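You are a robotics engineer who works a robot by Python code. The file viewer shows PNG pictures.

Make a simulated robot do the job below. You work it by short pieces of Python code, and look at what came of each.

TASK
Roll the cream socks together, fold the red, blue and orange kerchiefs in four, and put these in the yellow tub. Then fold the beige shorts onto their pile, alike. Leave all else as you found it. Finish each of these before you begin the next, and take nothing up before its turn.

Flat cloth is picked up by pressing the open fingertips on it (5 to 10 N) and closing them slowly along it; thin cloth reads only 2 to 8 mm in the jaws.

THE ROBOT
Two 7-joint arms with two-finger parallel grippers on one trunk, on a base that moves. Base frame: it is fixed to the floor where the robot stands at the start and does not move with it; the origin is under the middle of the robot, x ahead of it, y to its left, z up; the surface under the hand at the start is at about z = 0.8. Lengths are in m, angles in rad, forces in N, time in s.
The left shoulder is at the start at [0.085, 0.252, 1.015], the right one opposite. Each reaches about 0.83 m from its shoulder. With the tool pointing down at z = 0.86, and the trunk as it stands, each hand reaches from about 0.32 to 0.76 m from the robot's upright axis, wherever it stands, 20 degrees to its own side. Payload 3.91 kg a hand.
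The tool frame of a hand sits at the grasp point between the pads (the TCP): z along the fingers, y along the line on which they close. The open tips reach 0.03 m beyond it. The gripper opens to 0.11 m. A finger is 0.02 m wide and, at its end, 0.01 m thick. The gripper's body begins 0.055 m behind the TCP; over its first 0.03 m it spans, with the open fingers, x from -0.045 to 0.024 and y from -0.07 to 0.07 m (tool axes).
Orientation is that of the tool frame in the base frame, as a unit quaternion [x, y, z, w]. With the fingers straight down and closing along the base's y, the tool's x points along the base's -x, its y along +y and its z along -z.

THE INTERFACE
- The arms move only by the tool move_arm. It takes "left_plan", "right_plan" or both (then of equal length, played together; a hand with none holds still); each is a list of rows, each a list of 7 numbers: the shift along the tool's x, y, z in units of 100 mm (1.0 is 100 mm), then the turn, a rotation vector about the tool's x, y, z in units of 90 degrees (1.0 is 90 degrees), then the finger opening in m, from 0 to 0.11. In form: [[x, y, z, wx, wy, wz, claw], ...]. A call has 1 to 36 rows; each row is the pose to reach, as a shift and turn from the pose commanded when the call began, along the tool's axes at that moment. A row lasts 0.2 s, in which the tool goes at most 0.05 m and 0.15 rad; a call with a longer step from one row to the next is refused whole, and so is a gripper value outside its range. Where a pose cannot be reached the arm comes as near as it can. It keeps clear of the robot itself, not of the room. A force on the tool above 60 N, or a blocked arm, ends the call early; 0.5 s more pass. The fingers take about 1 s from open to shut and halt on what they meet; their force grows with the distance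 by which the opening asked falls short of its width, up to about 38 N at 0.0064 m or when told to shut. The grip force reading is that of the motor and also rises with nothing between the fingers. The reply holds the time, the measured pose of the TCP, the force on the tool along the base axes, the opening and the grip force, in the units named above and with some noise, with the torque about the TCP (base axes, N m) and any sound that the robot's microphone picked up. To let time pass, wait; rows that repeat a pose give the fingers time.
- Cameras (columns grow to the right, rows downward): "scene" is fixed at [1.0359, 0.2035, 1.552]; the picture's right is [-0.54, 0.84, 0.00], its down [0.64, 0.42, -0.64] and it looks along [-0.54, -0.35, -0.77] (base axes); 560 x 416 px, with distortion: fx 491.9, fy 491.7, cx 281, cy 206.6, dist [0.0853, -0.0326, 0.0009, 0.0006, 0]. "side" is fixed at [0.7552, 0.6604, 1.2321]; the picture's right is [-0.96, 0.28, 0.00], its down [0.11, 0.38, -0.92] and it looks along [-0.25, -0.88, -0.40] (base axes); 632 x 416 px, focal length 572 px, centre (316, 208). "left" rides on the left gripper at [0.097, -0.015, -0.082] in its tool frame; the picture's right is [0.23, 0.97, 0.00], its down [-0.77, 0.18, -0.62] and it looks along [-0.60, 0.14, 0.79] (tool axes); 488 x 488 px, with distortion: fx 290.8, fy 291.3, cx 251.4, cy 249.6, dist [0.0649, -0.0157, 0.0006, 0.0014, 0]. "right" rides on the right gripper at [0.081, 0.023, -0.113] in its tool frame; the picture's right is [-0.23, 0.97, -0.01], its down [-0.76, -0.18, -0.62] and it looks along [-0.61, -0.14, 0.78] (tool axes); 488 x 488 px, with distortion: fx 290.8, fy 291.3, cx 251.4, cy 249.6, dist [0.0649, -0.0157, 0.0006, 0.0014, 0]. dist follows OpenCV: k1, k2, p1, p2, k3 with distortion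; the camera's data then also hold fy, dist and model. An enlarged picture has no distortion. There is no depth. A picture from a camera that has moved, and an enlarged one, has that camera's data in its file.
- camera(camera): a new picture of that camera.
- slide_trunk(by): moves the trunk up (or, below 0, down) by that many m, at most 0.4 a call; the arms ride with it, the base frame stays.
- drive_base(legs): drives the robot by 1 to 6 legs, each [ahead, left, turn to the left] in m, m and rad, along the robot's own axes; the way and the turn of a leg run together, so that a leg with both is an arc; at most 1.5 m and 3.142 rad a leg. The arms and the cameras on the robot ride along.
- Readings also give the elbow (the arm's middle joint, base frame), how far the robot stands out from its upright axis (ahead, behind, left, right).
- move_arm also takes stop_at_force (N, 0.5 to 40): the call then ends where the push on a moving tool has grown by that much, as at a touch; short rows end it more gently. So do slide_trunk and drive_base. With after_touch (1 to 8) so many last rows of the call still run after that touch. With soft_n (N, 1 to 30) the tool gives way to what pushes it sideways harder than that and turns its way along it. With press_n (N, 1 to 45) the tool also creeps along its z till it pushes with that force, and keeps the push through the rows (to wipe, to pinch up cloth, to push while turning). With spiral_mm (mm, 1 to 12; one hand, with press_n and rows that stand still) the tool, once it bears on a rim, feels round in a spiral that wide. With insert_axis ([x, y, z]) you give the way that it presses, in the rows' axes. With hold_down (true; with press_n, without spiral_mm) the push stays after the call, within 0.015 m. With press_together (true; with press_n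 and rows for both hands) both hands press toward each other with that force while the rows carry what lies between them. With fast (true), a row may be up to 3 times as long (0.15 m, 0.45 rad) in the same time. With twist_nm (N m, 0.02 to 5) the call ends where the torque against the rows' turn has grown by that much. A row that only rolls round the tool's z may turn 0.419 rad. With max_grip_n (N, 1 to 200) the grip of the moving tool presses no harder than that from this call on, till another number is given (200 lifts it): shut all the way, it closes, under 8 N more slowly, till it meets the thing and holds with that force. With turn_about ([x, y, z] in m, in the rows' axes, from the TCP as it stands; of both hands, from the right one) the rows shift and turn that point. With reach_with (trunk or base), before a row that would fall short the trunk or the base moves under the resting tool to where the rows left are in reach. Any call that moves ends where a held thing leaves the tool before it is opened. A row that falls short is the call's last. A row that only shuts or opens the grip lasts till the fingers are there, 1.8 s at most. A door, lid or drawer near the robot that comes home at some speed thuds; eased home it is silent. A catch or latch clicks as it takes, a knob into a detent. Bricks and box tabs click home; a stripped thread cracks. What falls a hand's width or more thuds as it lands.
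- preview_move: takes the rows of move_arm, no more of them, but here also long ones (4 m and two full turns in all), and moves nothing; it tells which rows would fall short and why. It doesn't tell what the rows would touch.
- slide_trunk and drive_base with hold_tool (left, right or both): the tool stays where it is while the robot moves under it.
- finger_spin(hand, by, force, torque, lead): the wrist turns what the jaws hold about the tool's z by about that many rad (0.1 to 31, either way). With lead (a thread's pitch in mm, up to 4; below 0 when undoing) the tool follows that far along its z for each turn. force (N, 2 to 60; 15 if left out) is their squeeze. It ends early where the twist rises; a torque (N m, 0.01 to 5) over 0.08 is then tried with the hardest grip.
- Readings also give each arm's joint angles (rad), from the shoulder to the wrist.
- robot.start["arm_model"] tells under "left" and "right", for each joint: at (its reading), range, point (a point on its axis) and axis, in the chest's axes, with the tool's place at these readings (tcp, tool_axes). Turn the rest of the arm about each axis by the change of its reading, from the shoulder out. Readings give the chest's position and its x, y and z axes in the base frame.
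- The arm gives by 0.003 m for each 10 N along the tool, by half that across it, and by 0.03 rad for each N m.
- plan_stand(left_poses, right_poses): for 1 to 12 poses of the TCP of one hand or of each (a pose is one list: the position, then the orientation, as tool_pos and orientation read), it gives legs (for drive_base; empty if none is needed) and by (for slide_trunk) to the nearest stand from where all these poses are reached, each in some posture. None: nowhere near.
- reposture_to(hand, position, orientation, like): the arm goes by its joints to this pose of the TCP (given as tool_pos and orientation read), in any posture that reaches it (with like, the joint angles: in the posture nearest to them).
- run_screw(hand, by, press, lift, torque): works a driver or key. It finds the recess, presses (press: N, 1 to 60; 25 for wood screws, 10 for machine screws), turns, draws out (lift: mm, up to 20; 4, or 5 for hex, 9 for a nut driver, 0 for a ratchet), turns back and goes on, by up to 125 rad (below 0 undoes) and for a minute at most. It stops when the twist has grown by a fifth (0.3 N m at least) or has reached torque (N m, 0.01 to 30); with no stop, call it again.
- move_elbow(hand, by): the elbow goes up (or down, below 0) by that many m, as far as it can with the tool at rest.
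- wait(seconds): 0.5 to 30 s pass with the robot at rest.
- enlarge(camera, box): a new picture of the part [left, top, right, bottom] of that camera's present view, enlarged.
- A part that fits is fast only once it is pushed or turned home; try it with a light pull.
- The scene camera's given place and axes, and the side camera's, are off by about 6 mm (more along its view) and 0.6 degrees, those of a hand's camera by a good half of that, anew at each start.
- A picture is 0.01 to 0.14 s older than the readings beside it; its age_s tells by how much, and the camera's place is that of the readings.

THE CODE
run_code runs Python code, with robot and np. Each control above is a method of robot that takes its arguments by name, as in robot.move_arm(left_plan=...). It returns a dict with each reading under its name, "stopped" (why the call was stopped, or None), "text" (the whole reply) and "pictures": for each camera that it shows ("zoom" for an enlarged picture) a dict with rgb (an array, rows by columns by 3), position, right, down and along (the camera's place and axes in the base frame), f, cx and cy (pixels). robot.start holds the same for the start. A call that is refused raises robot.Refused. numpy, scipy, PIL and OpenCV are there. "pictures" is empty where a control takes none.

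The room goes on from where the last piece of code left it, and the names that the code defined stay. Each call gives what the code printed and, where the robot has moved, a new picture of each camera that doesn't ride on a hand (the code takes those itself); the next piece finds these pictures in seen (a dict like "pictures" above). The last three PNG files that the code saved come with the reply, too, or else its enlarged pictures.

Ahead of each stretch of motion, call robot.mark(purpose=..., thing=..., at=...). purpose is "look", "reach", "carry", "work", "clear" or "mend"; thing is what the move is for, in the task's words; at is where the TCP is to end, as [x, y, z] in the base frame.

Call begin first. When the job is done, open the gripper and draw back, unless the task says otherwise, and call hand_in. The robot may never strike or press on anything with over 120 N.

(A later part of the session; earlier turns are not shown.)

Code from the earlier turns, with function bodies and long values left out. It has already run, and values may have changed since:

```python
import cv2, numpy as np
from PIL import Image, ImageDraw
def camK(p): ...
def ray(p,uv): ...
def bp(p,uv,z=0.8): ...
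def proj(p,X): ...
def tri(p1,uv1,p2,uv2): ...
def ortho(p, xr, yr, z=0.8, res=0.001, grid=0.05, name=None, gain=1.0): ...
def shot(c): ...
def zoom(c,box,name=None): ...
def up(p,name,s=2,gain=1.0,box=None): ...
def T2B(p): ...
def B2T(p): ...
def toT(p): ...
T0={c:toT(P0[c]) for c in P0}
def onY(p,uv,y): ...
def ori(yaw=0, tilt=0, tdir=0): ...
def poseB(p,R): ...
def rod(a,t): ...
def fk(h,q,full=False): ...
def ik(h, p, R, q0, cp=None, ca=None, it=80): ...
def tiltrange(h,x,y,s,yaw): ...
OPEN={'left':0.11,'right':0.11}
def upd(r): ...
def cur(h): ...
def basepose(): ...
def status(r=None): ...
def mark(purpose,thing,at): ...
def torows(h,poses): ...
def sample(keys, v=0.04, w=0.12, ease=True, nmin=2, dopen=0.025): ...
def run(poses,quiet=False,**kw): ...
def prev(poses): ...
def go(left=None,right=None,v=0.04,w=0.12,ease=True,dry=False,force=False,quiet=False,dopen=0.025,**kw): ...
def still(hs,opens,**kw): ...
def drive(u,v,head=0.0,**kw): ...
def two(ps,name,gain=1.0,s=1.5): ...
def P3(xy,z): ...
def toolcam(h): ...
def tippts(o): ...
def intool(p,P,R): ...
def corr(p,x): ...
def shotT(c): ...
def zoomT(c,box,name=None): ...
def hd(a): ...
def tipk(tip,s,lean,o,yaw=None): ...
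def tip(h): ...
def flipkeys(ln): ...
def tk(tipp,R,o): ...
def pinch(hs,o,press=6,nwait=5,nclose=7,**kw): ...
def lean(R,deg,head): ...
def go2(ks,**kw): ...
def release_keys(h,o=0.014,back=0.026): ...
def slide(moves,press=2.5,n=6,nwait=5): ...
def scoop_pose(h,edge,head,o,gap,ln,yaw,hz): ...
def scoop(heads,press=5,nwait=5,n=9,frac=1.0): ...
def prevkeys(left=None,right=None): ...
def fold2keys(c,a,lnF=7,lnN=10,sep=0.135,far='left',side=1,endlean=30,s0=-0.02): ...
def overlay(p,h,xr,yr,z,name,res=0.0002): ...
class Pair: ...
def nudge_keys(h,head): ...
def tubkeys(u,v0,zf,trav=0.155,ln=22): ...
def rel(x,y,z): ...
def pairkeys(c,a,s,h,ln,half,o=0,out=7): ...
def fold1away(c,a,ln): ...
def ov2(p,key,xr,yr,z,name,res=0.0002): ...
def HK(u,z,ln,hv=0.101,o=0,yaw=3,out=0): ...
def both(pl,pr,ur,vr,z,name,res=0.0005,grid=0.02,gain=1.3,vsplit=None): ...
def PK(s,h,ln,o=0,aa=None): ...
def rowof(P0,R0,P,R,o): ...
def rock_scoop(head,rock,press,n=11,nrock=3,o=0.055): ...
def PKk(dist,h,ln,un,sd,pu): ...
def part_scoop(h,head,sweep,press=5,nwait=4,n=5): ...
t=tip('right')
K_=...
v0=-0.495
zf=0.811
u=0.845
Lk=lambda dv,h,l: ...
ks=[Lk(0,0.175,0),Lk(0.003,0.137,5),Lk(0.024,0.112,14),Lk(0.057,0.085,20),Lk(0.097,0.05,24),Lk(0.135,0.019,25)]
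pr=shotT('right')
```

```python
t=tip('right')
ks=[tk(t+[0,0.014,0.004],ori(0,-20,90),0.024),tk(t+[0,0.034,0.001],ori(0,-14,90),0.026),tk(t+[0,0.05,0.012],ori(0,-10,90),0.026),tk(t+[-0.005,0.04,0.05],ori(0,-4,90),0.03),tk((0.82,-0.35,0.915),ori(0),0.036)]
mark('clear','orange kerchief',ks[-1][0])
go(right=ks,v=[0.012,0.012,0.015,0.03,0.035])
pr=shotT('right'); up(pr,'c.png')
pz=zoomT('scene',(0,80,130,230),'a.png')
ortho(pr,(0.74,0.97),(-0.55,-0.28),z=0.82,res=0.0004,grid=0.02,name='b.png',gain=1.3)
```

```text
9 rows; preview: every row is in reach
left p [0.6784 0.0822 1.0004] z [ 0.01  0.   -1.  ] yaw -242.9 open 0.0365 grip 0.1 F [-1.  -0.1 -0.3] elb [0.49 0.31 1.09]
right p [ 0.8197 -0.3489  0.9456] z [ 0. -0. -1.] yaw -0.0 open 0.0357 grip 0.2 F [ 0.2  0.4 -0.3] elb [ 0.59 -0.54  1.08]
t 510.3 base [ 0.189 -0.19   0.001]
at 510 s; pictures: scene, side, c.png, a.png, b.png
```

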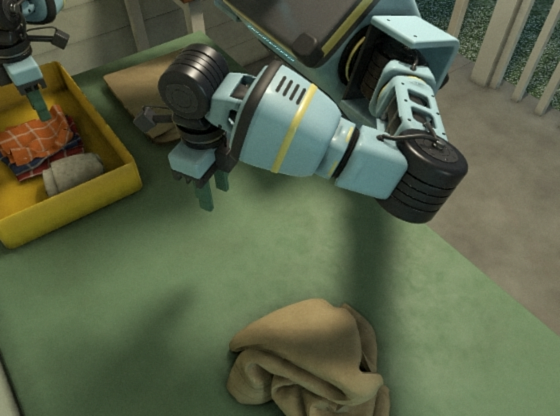

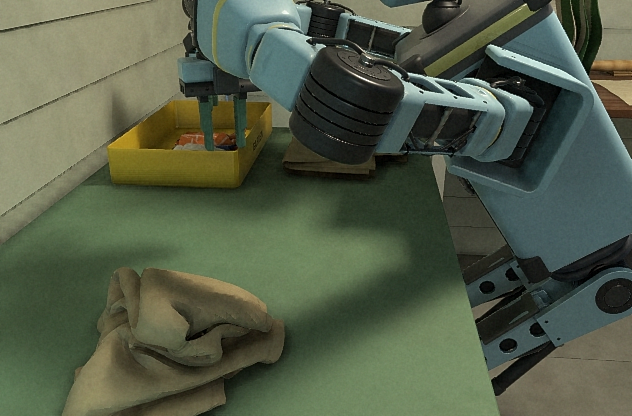

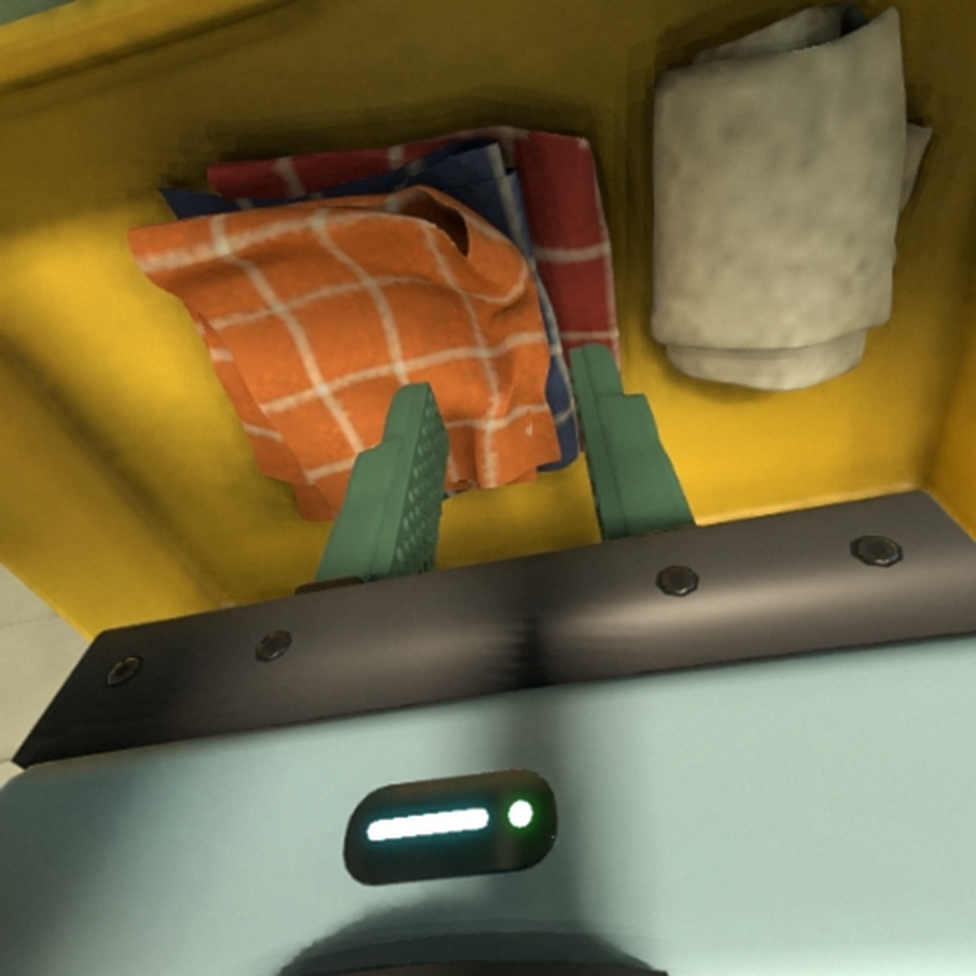

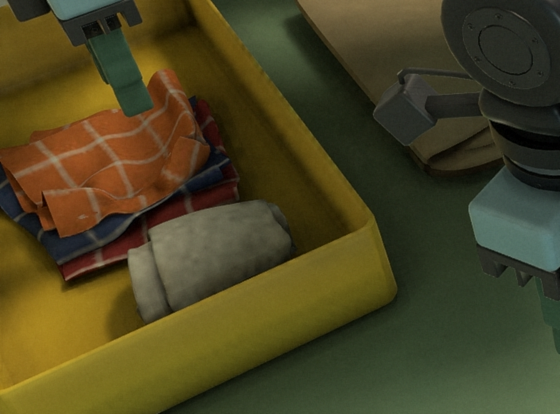

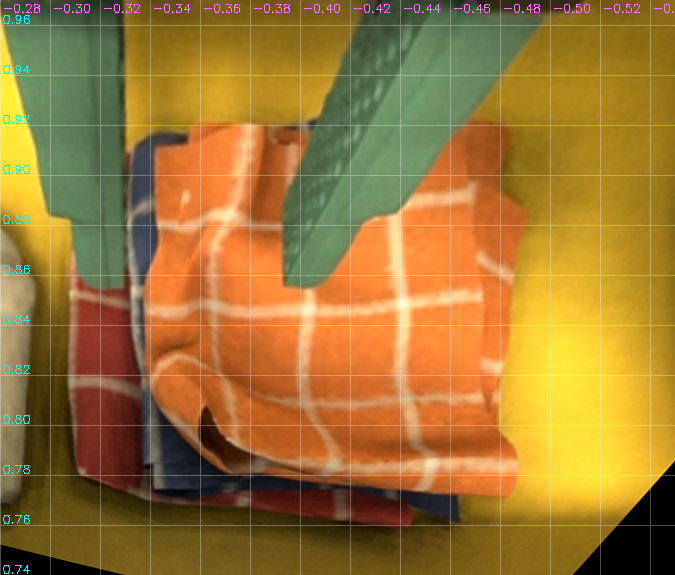

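```python
z1=zoomT('right',(150,60,310,220),'a.png'); z2=zoomT('scene',(20,90,80,150),'b.png'); z3=zoomT('side',(170,110,250,165),'d.png')
two([z1,z2],'c.png')
Image.open('d.png').save('b.png')
```

```text
at 510 s; pictures: d.png, c.png, b.png
```

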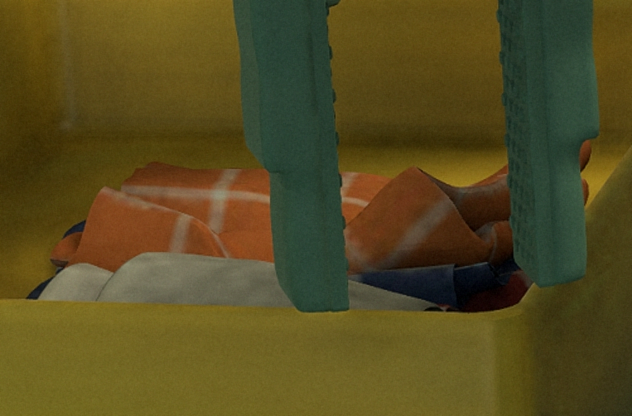

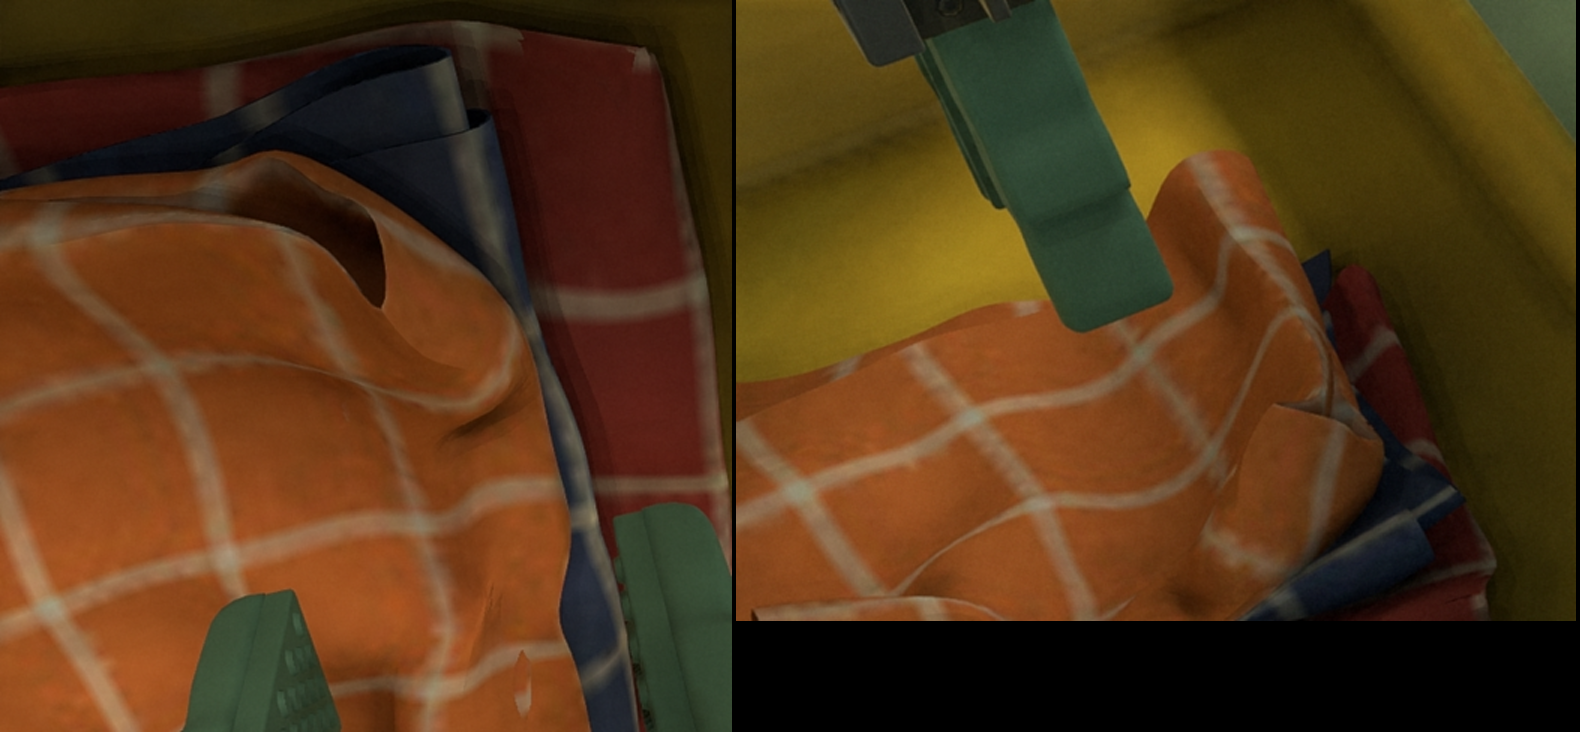

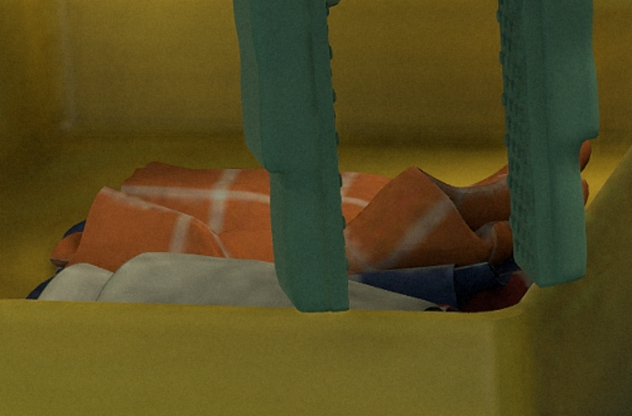

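```python
Pc,e=tri(z1,(382/1.5,307/1.5),z2,((1278-736)/1.5,404/1.5)); print(Pc.round(3),e)
for a_,b_ in (((163,363),(1140,353)),((228,556),(975,416)),((418,523),(1036,503)),((362,383),(1212,450))):
    P_,e=tri(z1,(a_[0]/1.5,a_[1]/1.5),z2,((b_[0]-736)/1.5,b_[1]/1.5)); print(P_.round(3),round(e,4))
```

```text
[ 0.799 -0.357  0.848] 0.003375779958163412
[ 0.809 -0.399  0.838] 0.011
[ 0.844 -0.401  0.836] 0.0101
[ 0.844 -0.364  0.839] 0.0079
[ 0.813 -0.365  0.838] 0.0025
at 510 s; pictures: none, as the robot has not moved
```

```python
o=0.012; do=hd(135); cc=np.array([0.831,-0.391,0]); Rs=ori(45,5,135)
ks=[tk(P3(cc,0.865),Rs,o),tk(P3(cc,0.816),Rs,o)]
mark('work','orange kerchief',ks[-1][0]+0.03*do)
go(right=ks,v=[0.03,0.02],w=0.14)
def spread(h,head,sweep,press=3,nwait=3,n=7):
    P,R=cur(h); o=OPEN[h]; dl=R.inv().apply(hd(head))*10
    rows=[[0,0,0,0,0,0,o]]*nwait+[[float(x) for x in list(dl*sweep/2*(i+1)/n)+[0,0,0,o+sweep*(i+1)/n]] for i in range(n)]
    OPEN[h]=o+sweep; r=upd(robot.move_arm(**{h+'_plan':rows},press_n=press)); status(r); return r
r=spread('right',135,0.058,press=4,nwait=4,n=8)
pr=shotT('right'); up(pr,'c.png'); pz=zoomT('scene',(0,80,130,230),'a.png')
```

```text
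10 rows; preview: right hand would fall short: row 6, 7, 8, 9, 10 (row 6: joint 7 at its end (1 is at the shoulder); short by 0.015 m and 0.157 rad; another posture of the arm reaches the last pose; with reach_with the robot looks for a place from which the rows are in reach)
Traceback (most recent call last):
  File "code158", line 4, in <module>
    go(right=ks,v=[0.03,0.02],w=0.14)
    ~~^^^^^^^^^^^^^^^^^^^^^^^^^^^^^^^
  File "code8", line 67, in go
    if not ok and not force: raise RuntimeError('would fall short')
                             ^^^^^^^^^^^^^^^^^^^^^^^^^^^^^^^^^^^^^^
RuntimeError: would fall short
at 510 s; pictures: scene, side
```

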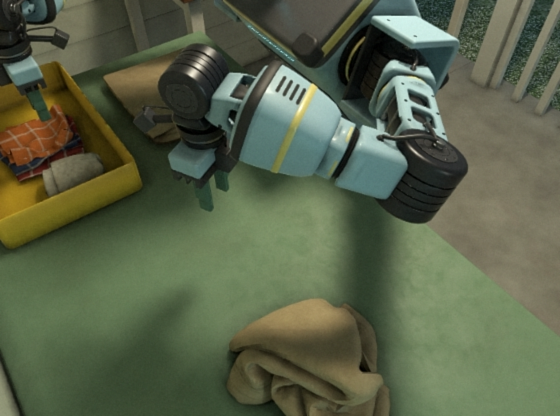

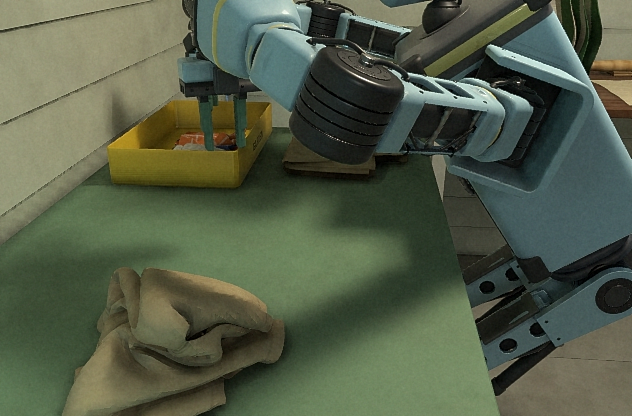

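```python
def spread(h,head,sweep,press=3,nwait=3,n=7,extra=(0,0,0)):
    P,R=cur(h); o=OPEN[h]; dl=R.inv().apply(hd(head)*sweep/2+np.array(extra))*10
    rows=[[0,0,0,0,0,0,o]]*nwait+[[float(x) for x in list(dl*(i+1)/n)+[0,0,0,o+sweep*(i+1)/n]] for i in range(n)]
    OPEN[h]=o+sweep; r=upd(robot.move_arm(**{h+'_plan':rows},press_n=press)); status(r); return r
o=0.012; do=hd(114); cc=np.array([0.8125,-0.389,0])-0.011*do; Rs=ori(24,5,114)
ks=[tk(P3(cc,0.865),Rs,o),tk(P3(cc,0.816),Rs,o)]
print(go(right=ks+[tk(P3(cc+0.03*do,0.81),Rs,0.07)],dry=True))
mark('work','orange kerchief',ks[-1][0]+0.03*do)
go(right=ks,v=[0.03,0.02],w=0.14)
r=spread('right',114,0.058,press=4,nwait=4,n=8)
pr=shotT('right'); up(pr,'c.png'); pz=zoomT('scene',(0,80,130,230),'a.png')
```

```text
9 rows; preview: every row is in reach
True
8 rows; preview: every row is in reach
left p [0.6784 0.0821 1.0004] z [ 0.01  0.   -1.  ] yaw -243.0 open 0.0365 grip 0.0 F [-0.9 -0.1 -0.4] elb [0.49 0.31 1.09]
right p [ 0.8184 -0.4018  0.8456] z [-0.04  0.08 -1.  ] yaw 24.0 open 0.0118 grip 0.1 F [-1.   0.3  0.8] elb [ 0.57 -0.59  1.02]
t 512.5 base [ 0.189 -0.19   0.001]
left p [0.6782 0.0821 1.0004] z [ 0.01  0.   -1.  ] yaw -243.0 open 0.0365 grip 0.0 F [-1.  -0.4 -0.3] elb [0.49 0.31 1.09]
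right p [ 0.8067 -0.3755  0.8436] z [-0.03  0.07 -1.  ] yaw 23.9 open 0.0695 grip 0.2 F [-0.4 -0.4  5. ] elb [ 0.58 -0.59  1.02]
t 515.3 base [ 0.189 -0.19   0.001]
at 516 s; pictures: scene, side, c.png, a.png
```

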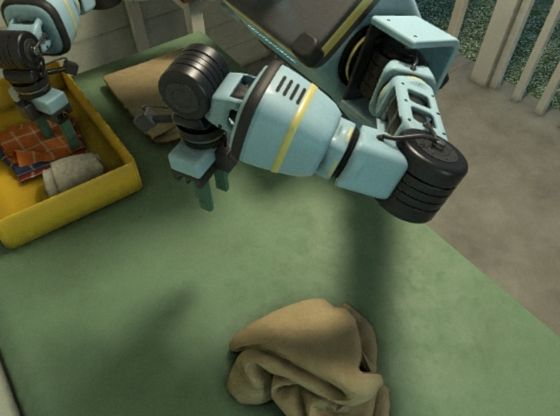

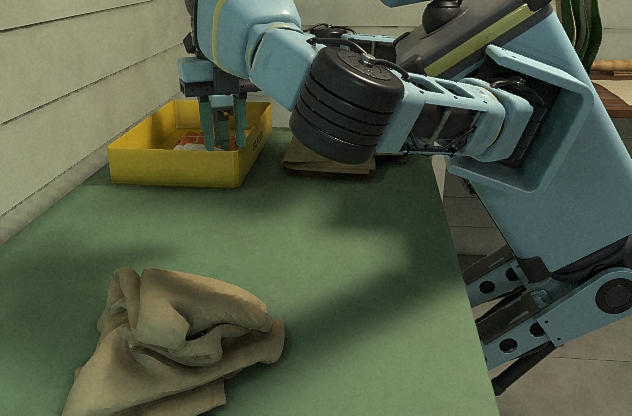

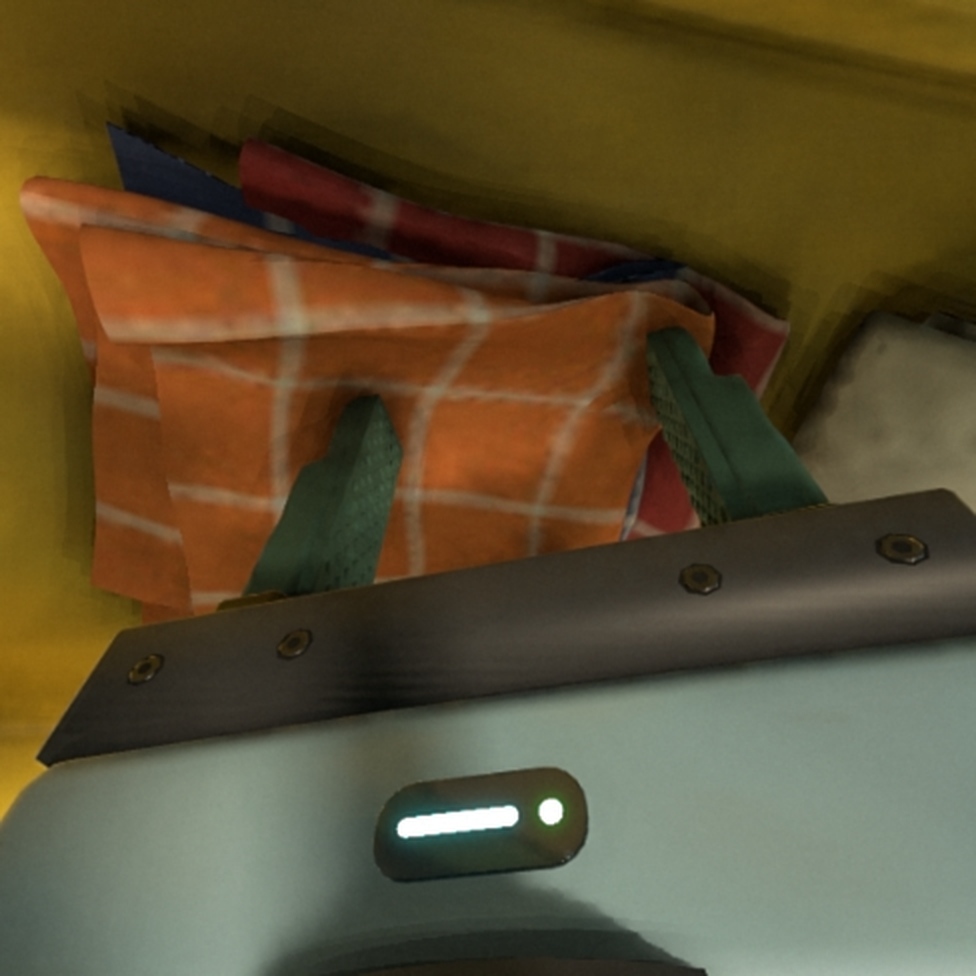

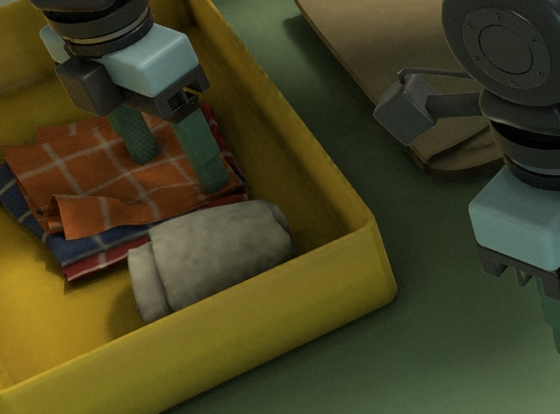

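```python
t=tip('right')
ks=[tk(t+[0,0,0.025],ori(24,4,114),0.07),tk((0.815,-0.385,0.91),ori(5),0.06)]
mark('clear','orange kerchief',ks[-1][0])
go(right=ks,v=[0.02,0.035])
pr=shotT('right'); z1=zoomT('right',(60,40,360,300),'a.png'); pz=zoomT('scene',(0,90,100,190),'b.png'); two([z1,pz],'c.png')
ortho(pr,(0.74,0.97),(-0.55,-0.28),z=0.82,res=0.0004,grid=0.02,name='b.png',gain=1.3)
z3=zoomT('side',(170,110,250,165),'a.png')
```

```text
6 rows; preview: every row is in reach
left p [0.6784 0.0821 1.0003] z [ 0.01  0.   -1.  ] yaw -243.0 open 0.0365 grip 0.0 F [-1.2 -0.6  0. ] elb [0.49 0.31 1.09]
right p [ 0.815  -0.3854  0.9385] z [-0.    0.01 -1.  ] yaw 5.1 open 0.0607 grip 0.1 F [ 0.2  0.3 -0.1] elb [ 0.58 -0.57  1.07]
t 517.4 base [ 0.189 -0.19   0.001]
at 517 s; pictures: scene, side, c.png, b.png, a.png
```

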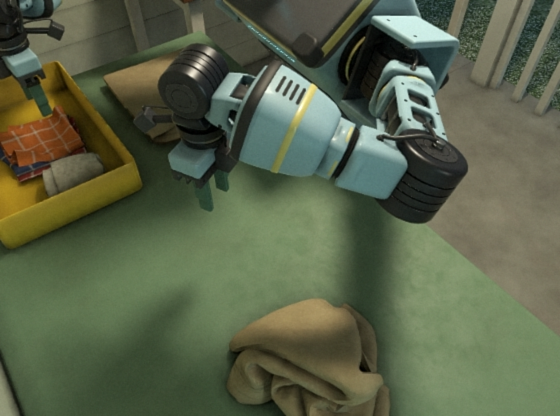

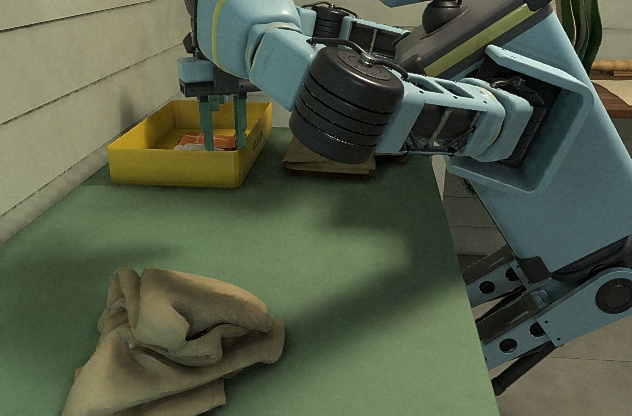

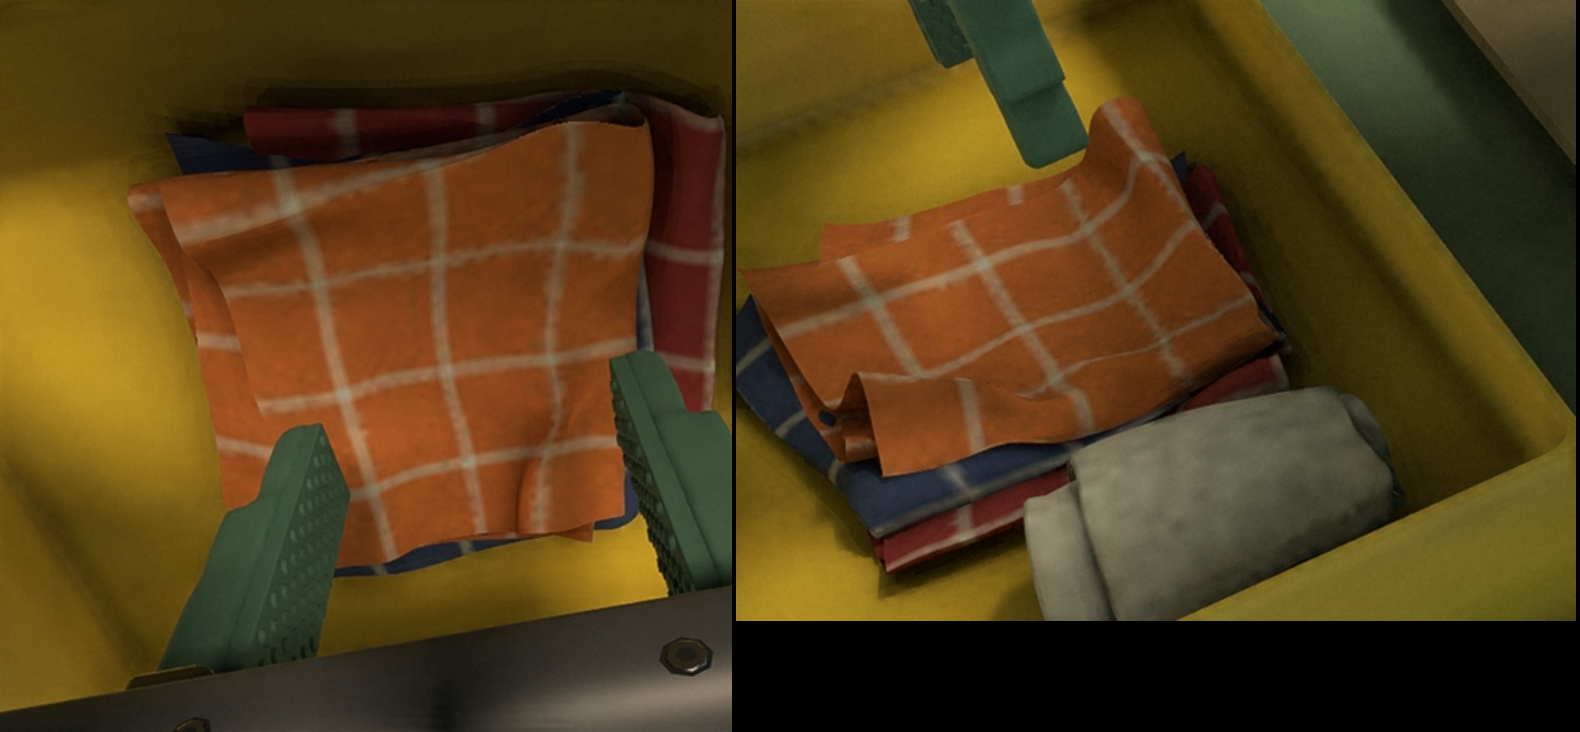

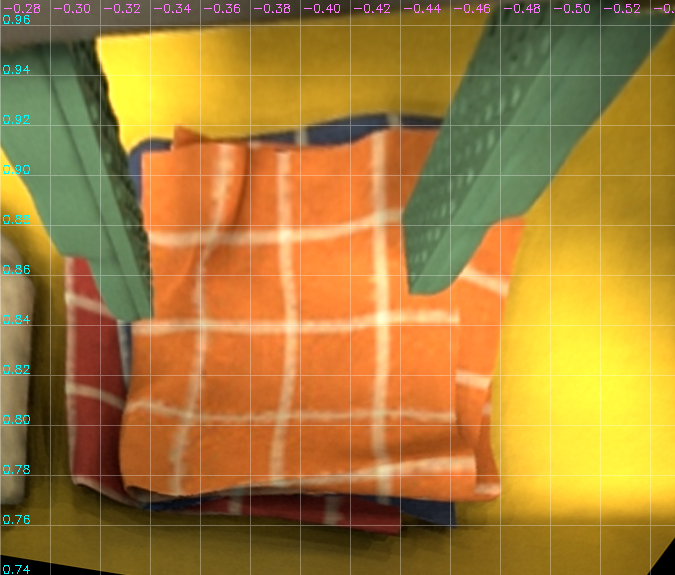

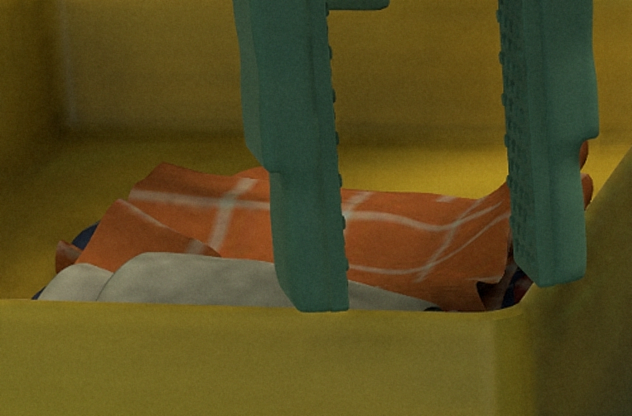

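```python
for a_,b_ in (((180,238),(1108,102)),((294,208),(1143,152)),((320,285),(1086,232)),((345,395),(984,266)),((370,492),(874,300)),((447,373),(1024,328)),((541,525),(860,376)),((572,125),(1252,297))):
    P_,e=tri(z1,(a_[0]/1.5,a_[1]/1.5),pz,((b_[0]-736)/1.5,b_[1]/1.5)); print(P_.round(3),round(e,4))
```

```text
[ 0.781 -0.463  0.833] 0.0047
[ 0.779 -0.429  0.831] 0.0026
[ 0.808 -0.434  0.805] 0.0034
[ 0.846 -0.433  0.809] 0.0058
[ 0.884 -0.432  0.814] 0.0073
[ 0.844 -0.396  0.806] 0.005
[ 0.898 -0.369  0.833] 0.0031
[ 0.773 -0.35   0.816] 0.0012
at 517 s; pictures: none, as the robot has not moved
```

```python
o=0.012; cc=np.array([0.892,-0.403,0]); Rs=ori(0,5,90)
ks=[tk(P3(cc,0.868),Rs,o),tk(P3(cc,0.8135),Rs,o)]
mark('work','orange kerchief',ks[-1][0]+0.025*hd(90))
go(right=ks,v=[0.03,0.02],w=0.14)
r=spread('right',90,0.052,press=5,nwait=5,n=7)
t=tip('right')
Rs2=ori(-90,5,180); cc2=np.array([0.819,-0.447,0])
ks=[tk(t+[0,0,0.022],Rs,0.064),tk((0.86,-0.41,0.875),ori(-45),0.04),tk(P3(cc2,0.872),Rs2,0.012)]
mark('reach','orange kerchief',ks[-1][0])
go(right=ks,v=[0.02,0.035,0.03],w=0.14)
pr=shotT('right'); z1=zoomT('right',(60,40,400,340),'a.png'); pz=zoomT('scene',(0,90,100,190),'b.png'); two([z1,pz],'c.png')
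z3=zoomT('side',(170,110,250,165),'a.png')
```

```text
8 rows; preview: every row is in reach
left p [0.6784 0.0822 1.0004] z [ 0.01  0.   -1.  ] yaw -243.0 open 0.0365 grip 0.0 F [-1.  -0.2 -0.1] elb [0.49 0.31 1.09]
right p [ 0.8918 -0.4054  0.8432] z [ 0.    0.08 -1.  ] yaw 0.1 open 0.012 grip 0.0 F [0.3 0.6 0.4] elb [ 0.6  -0.52  1.02]
t 519.3 base [ 0.189 -0.19   0.001]
left p [0.678  0.0819 1.0006] z [ 0.01  0.   -1.  ] yaw -243.0 open 0.0365 grip 0.1 F [-1.2 -0.3 -0.3] elb [0.49 0.31 1.09]
right p [ 0.8915 -0.3811  0.8432] z [ 0.    0.08 -1.  ] yaw -0.0 open 0.0638 grip 0.0 F [-0.1 -1.   5.3] elb [ 0.6  -0.51  1.02]
t 522.2 base [ 0.189 -0.19   0.001]
14 rows; preview: every row is in reach
left p [0.6784 0.0822 1.0003] z [ 0.01  0.   -1.  ] yaw -243.0 open 0.0365 grip 0.1 F [-1.1 -0.1 -0.3] elb [0.49 0.31 1.09]
right p [ 0.8221 -0.4462  0.8987] z [-0.09  0.01 -1.  ] yaw -90.0 open 0.0118 grip 0.0 F [ 5.  -0.3 -3.3] elb [ 0.57 -0.6   1.05]
t 525.9 base [ 0.189 -0.19   0.001]
at 526 s; pictures: scene, side, b.png, c.png, a.png
```

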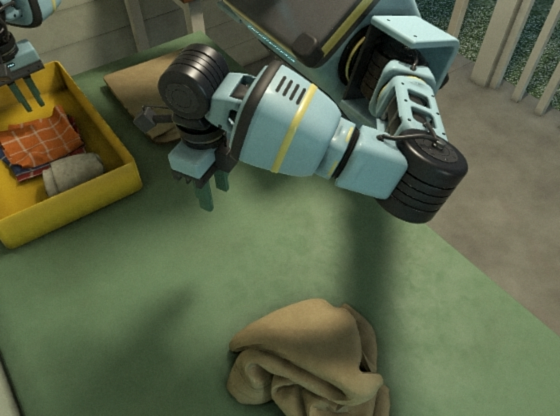

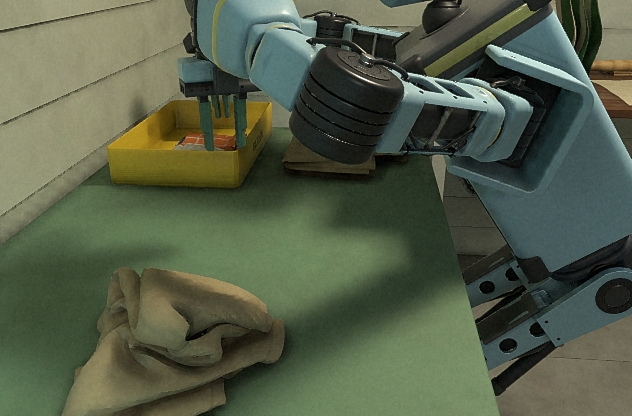

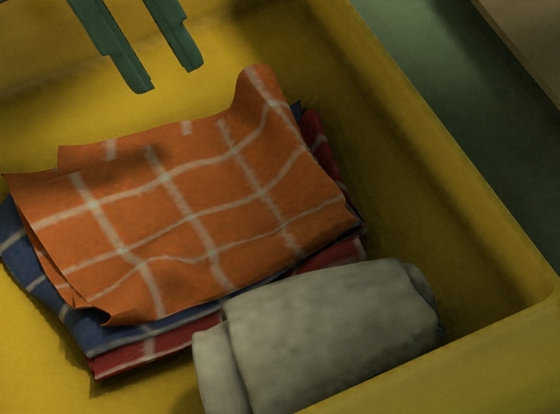

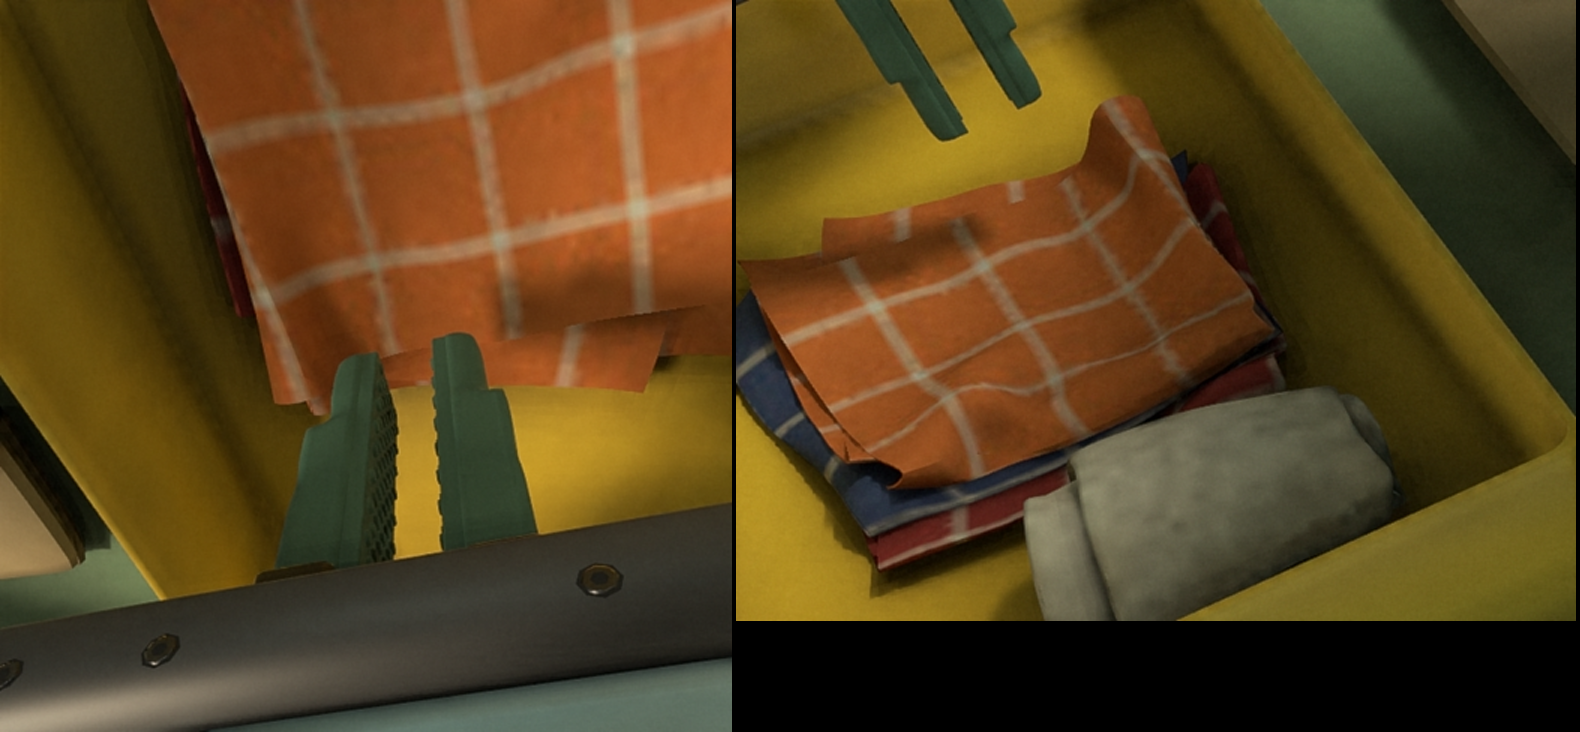

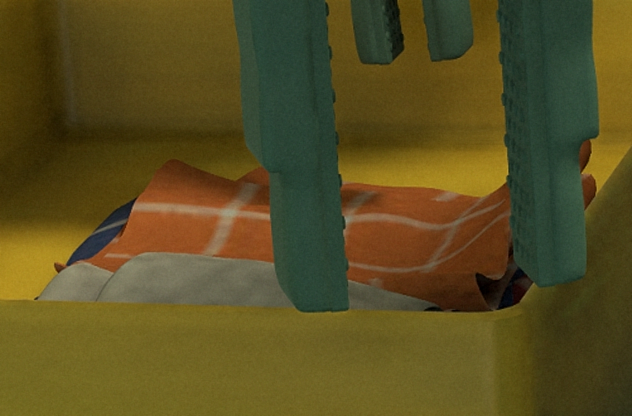

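```python
ks=[tk(P3(cc2,0.8125),Rs2,0.012)]
mark('work','orange kerchief',ks[-1][0]+0.025*hd(180))
go(right=ks,v=0.02)
r=spread('right',180,0.047,press=5,nwait=4,n=7)
t=tip('right')
ks=[tk(t+[0,0,0.022],Rs2,0.059),tk((0.80,-0.44,0.90),ori(-80),0.055),tk((0.79,-0.42,0.95),ori(-60),0.05)]
mark('clear','orange kerchief',ks[-1][0])
go(right=ks,v=[0.02,0.035,0.035],w=0.14)
pr=shotT('right'); pz=zoomT('scene',(0,90,100,190),'b.png'); two([pr,pz],'c.png')
z3=zoomT('side',(170,110,250,165),'a.png')
```

```text
5 rows; preview: every row is in reach
left p [0.6784 0.0822 1.0002] z [ 0.01  0.   -1.  ] yaw -243.0 open 0.0365 grip 0.1 F [-1.  -0.2 -0.3] elb [0.49 0.31 1.09]
right p [ 0.8218 -0.4469  0.8431] z [-0.09 -0.   -1.  ] yaw -89.9 open 0.0118 grip 0.0 F [ 4.7  0.  -3.3] elb [ 0.57 -0.6   1.02]
t 527.2 base [ 0.189 -0.19   0.001]
left p [0.678  0.0825 1.0005] z [ 0.01 -0.   -1.  ] yaw -243.0 open 0.0365 grip 0.2 F [-1.  -0.1 -0.4] elb [0.49 0.31 1.09]
right p [ 0.7984 -0.4464  0.8419] z [-0.07  0.   -1.  ] yaw -90.1 open 0.0592 grip 0.6 F [ 6.8 -0.3  4.3] elb [ 0.56 -0.62  1.02]
t 529.9 base [ 0.189 -0.19   0.001]
7 rows; preview: every row is in reach
left p [0.6784 0.0822 1.0004] z [ 0.01  0.   -1.  ] yaw -243.0 open 0.0365 grip 0.1 F [-0.8 -0.1  0. ] elb [0.49 0.31 1.09]
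right p [ 0.7908 -0.4199  0.9756] z [-0.02 -0.01 -1.  ] yaw -59.8 open 0.05 grip 0.0 F [ 3.3 -0.1 -2.4] elb [ 0.56 -0.6   1.09]
t 531.9 base [ 0.189 -0.19   0.001]
at 532 s; pictures: scene, side, b.png, c.png, a.png
```

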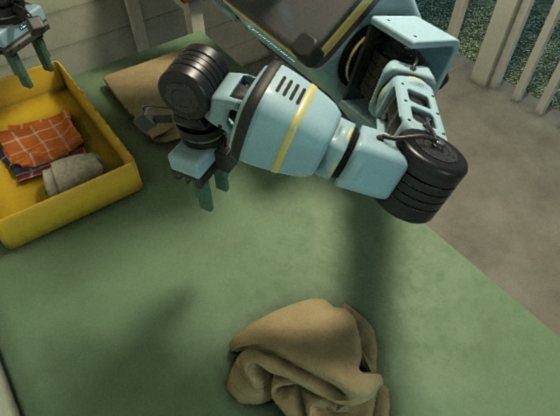

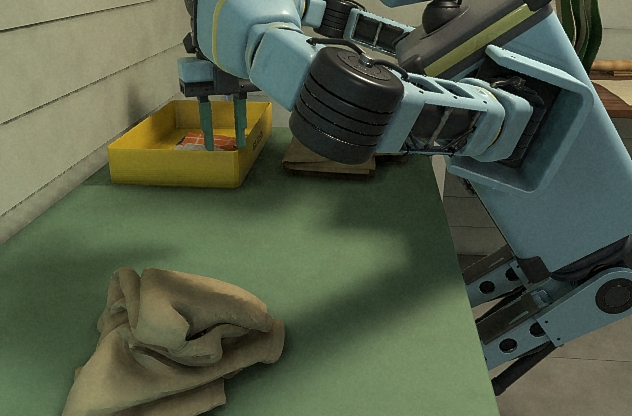

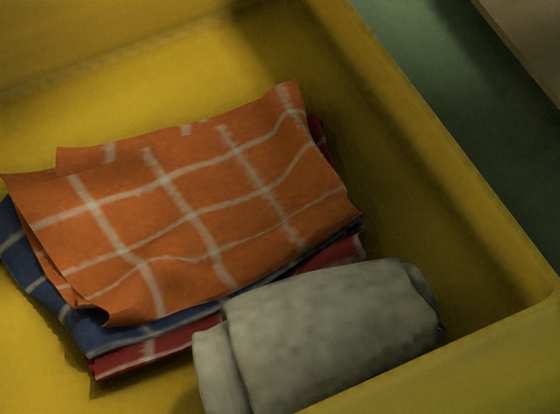

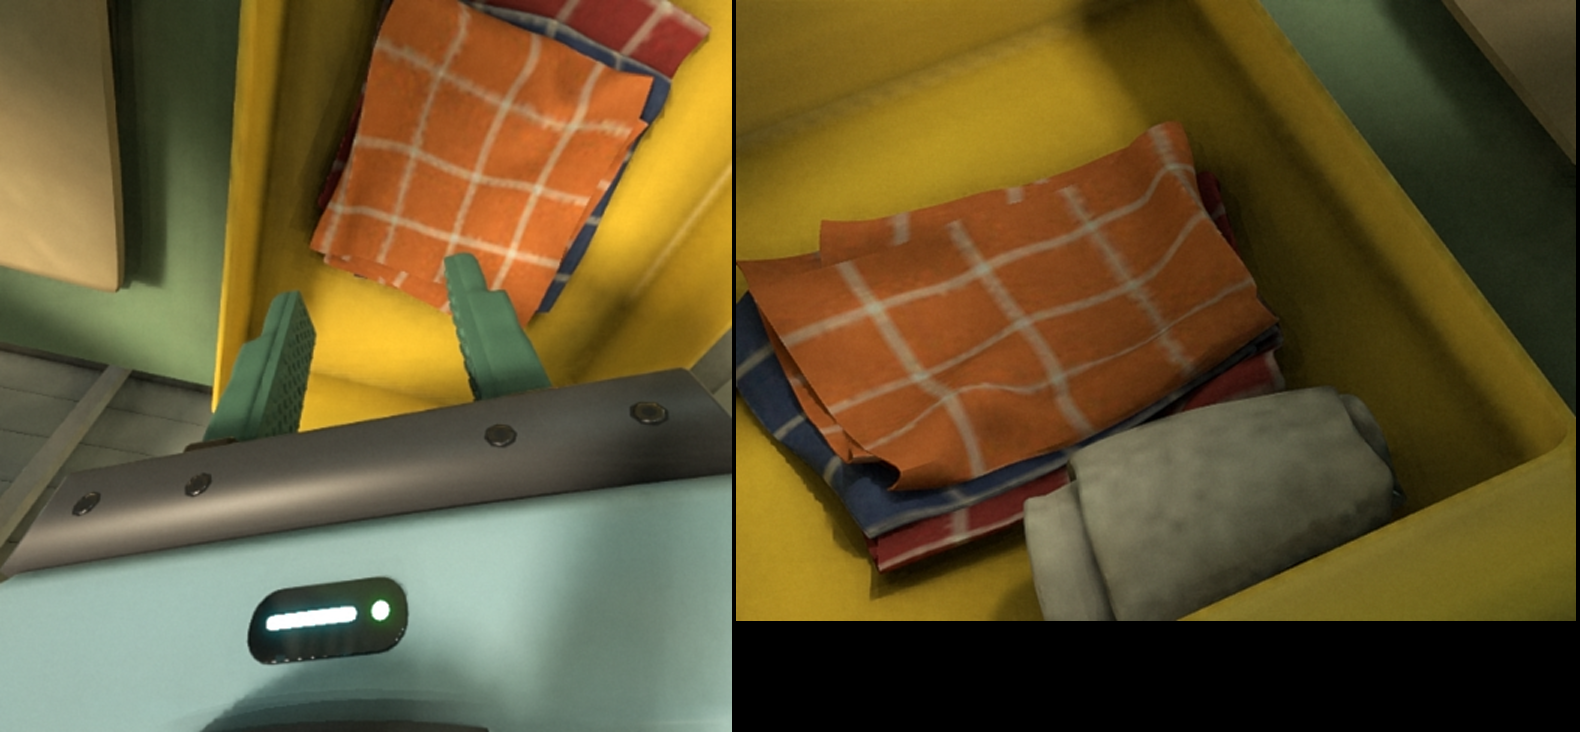

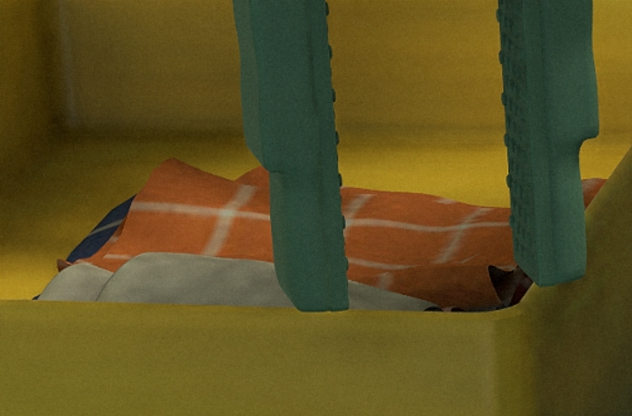

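```python
pl=shotT('left'); up(pl,'a.png')
zs=zoomT('scene',(210,280,410,416),'b.png'); zd=zoomT('side',(50,250,300,416),'d.png')
two([zs,zd],'c.png')
ps=T0['scene'] if 'scene' in T0 else None
ortho(ps,(0.33,0.72),(-0.60,-0.16),z=0.825,res=0.0005,grid=0.05,name='b.png',gain=1.3)
```

```text
at 532 s; pictures: d.png, c.png, b.png
```

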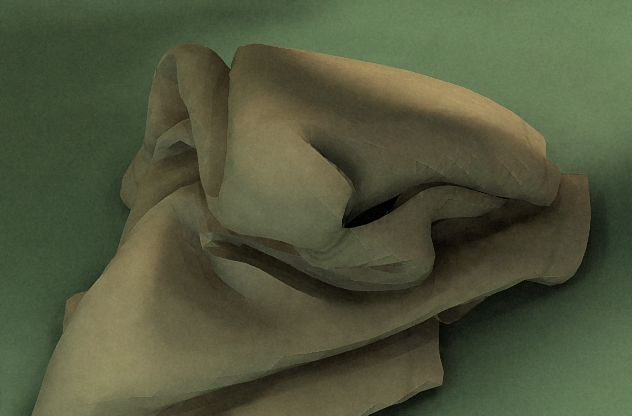

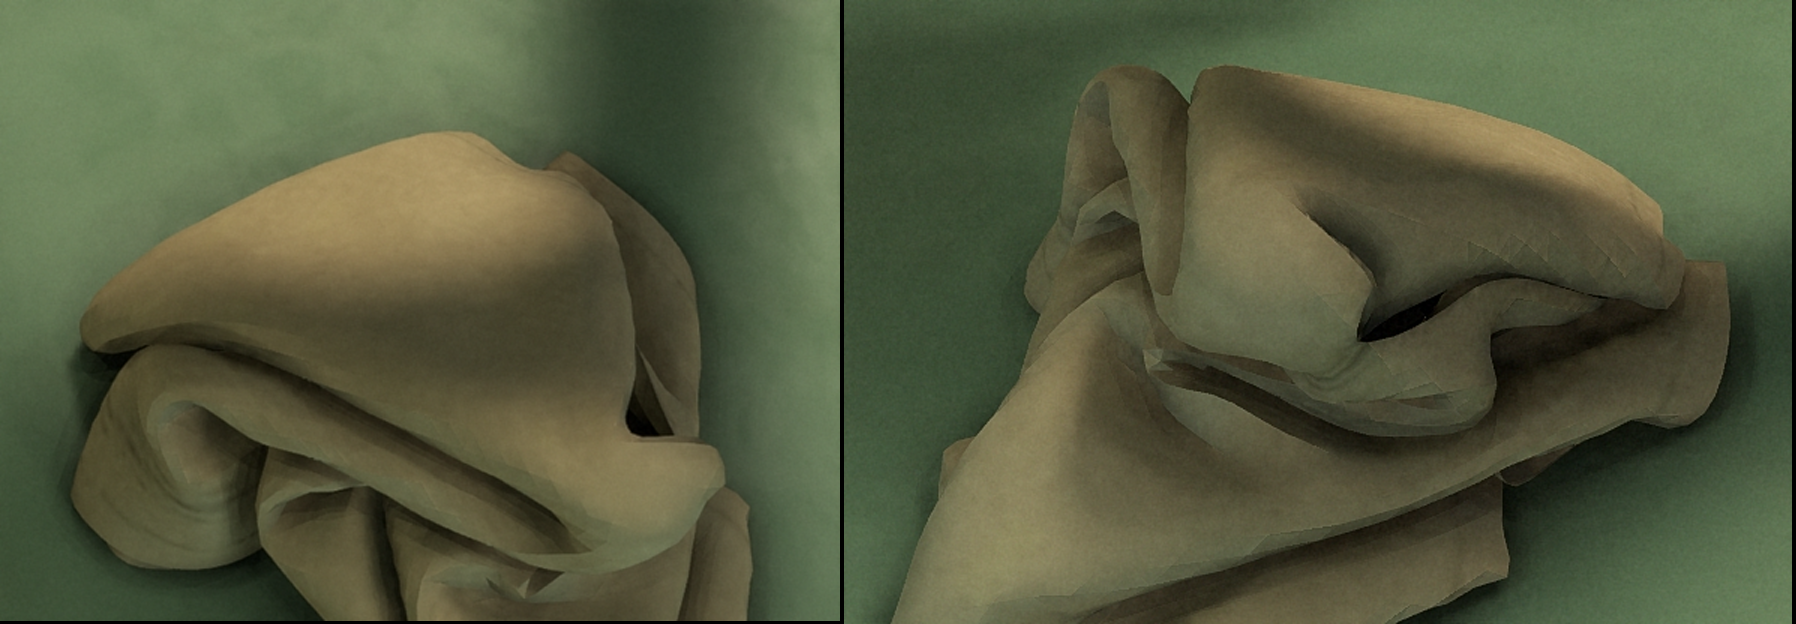

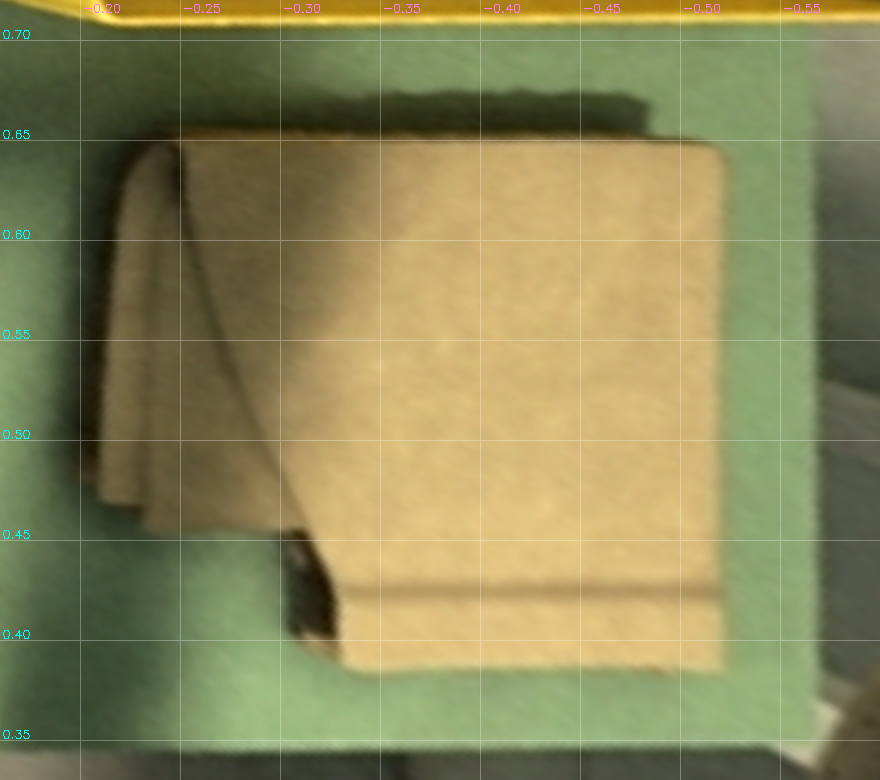

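```python
def zg(cam,box,name,gain=1.6,scale=1.5):
    z=zoomT(cam,box,name); im=np.clip(z['rgb'].astype(float)*gain,0,255).astype(np.uint8)
    Image.fromarray(im).resize((int(im.shape[1]*scale),int(im.shape[0]*scale)),Image.LANCZOS).save(name); return z
za=zg('side',(185,295,295,416),'a.png',gain=1.9)
zb=zg('side',(55,255,185,400),'b.png',gain=1.9)
zc=zg('scene',(215,330,315,416),'c.png',gain=1.7)
```

```text
at 532 s; pictures: a.png, b.png, c.png
```

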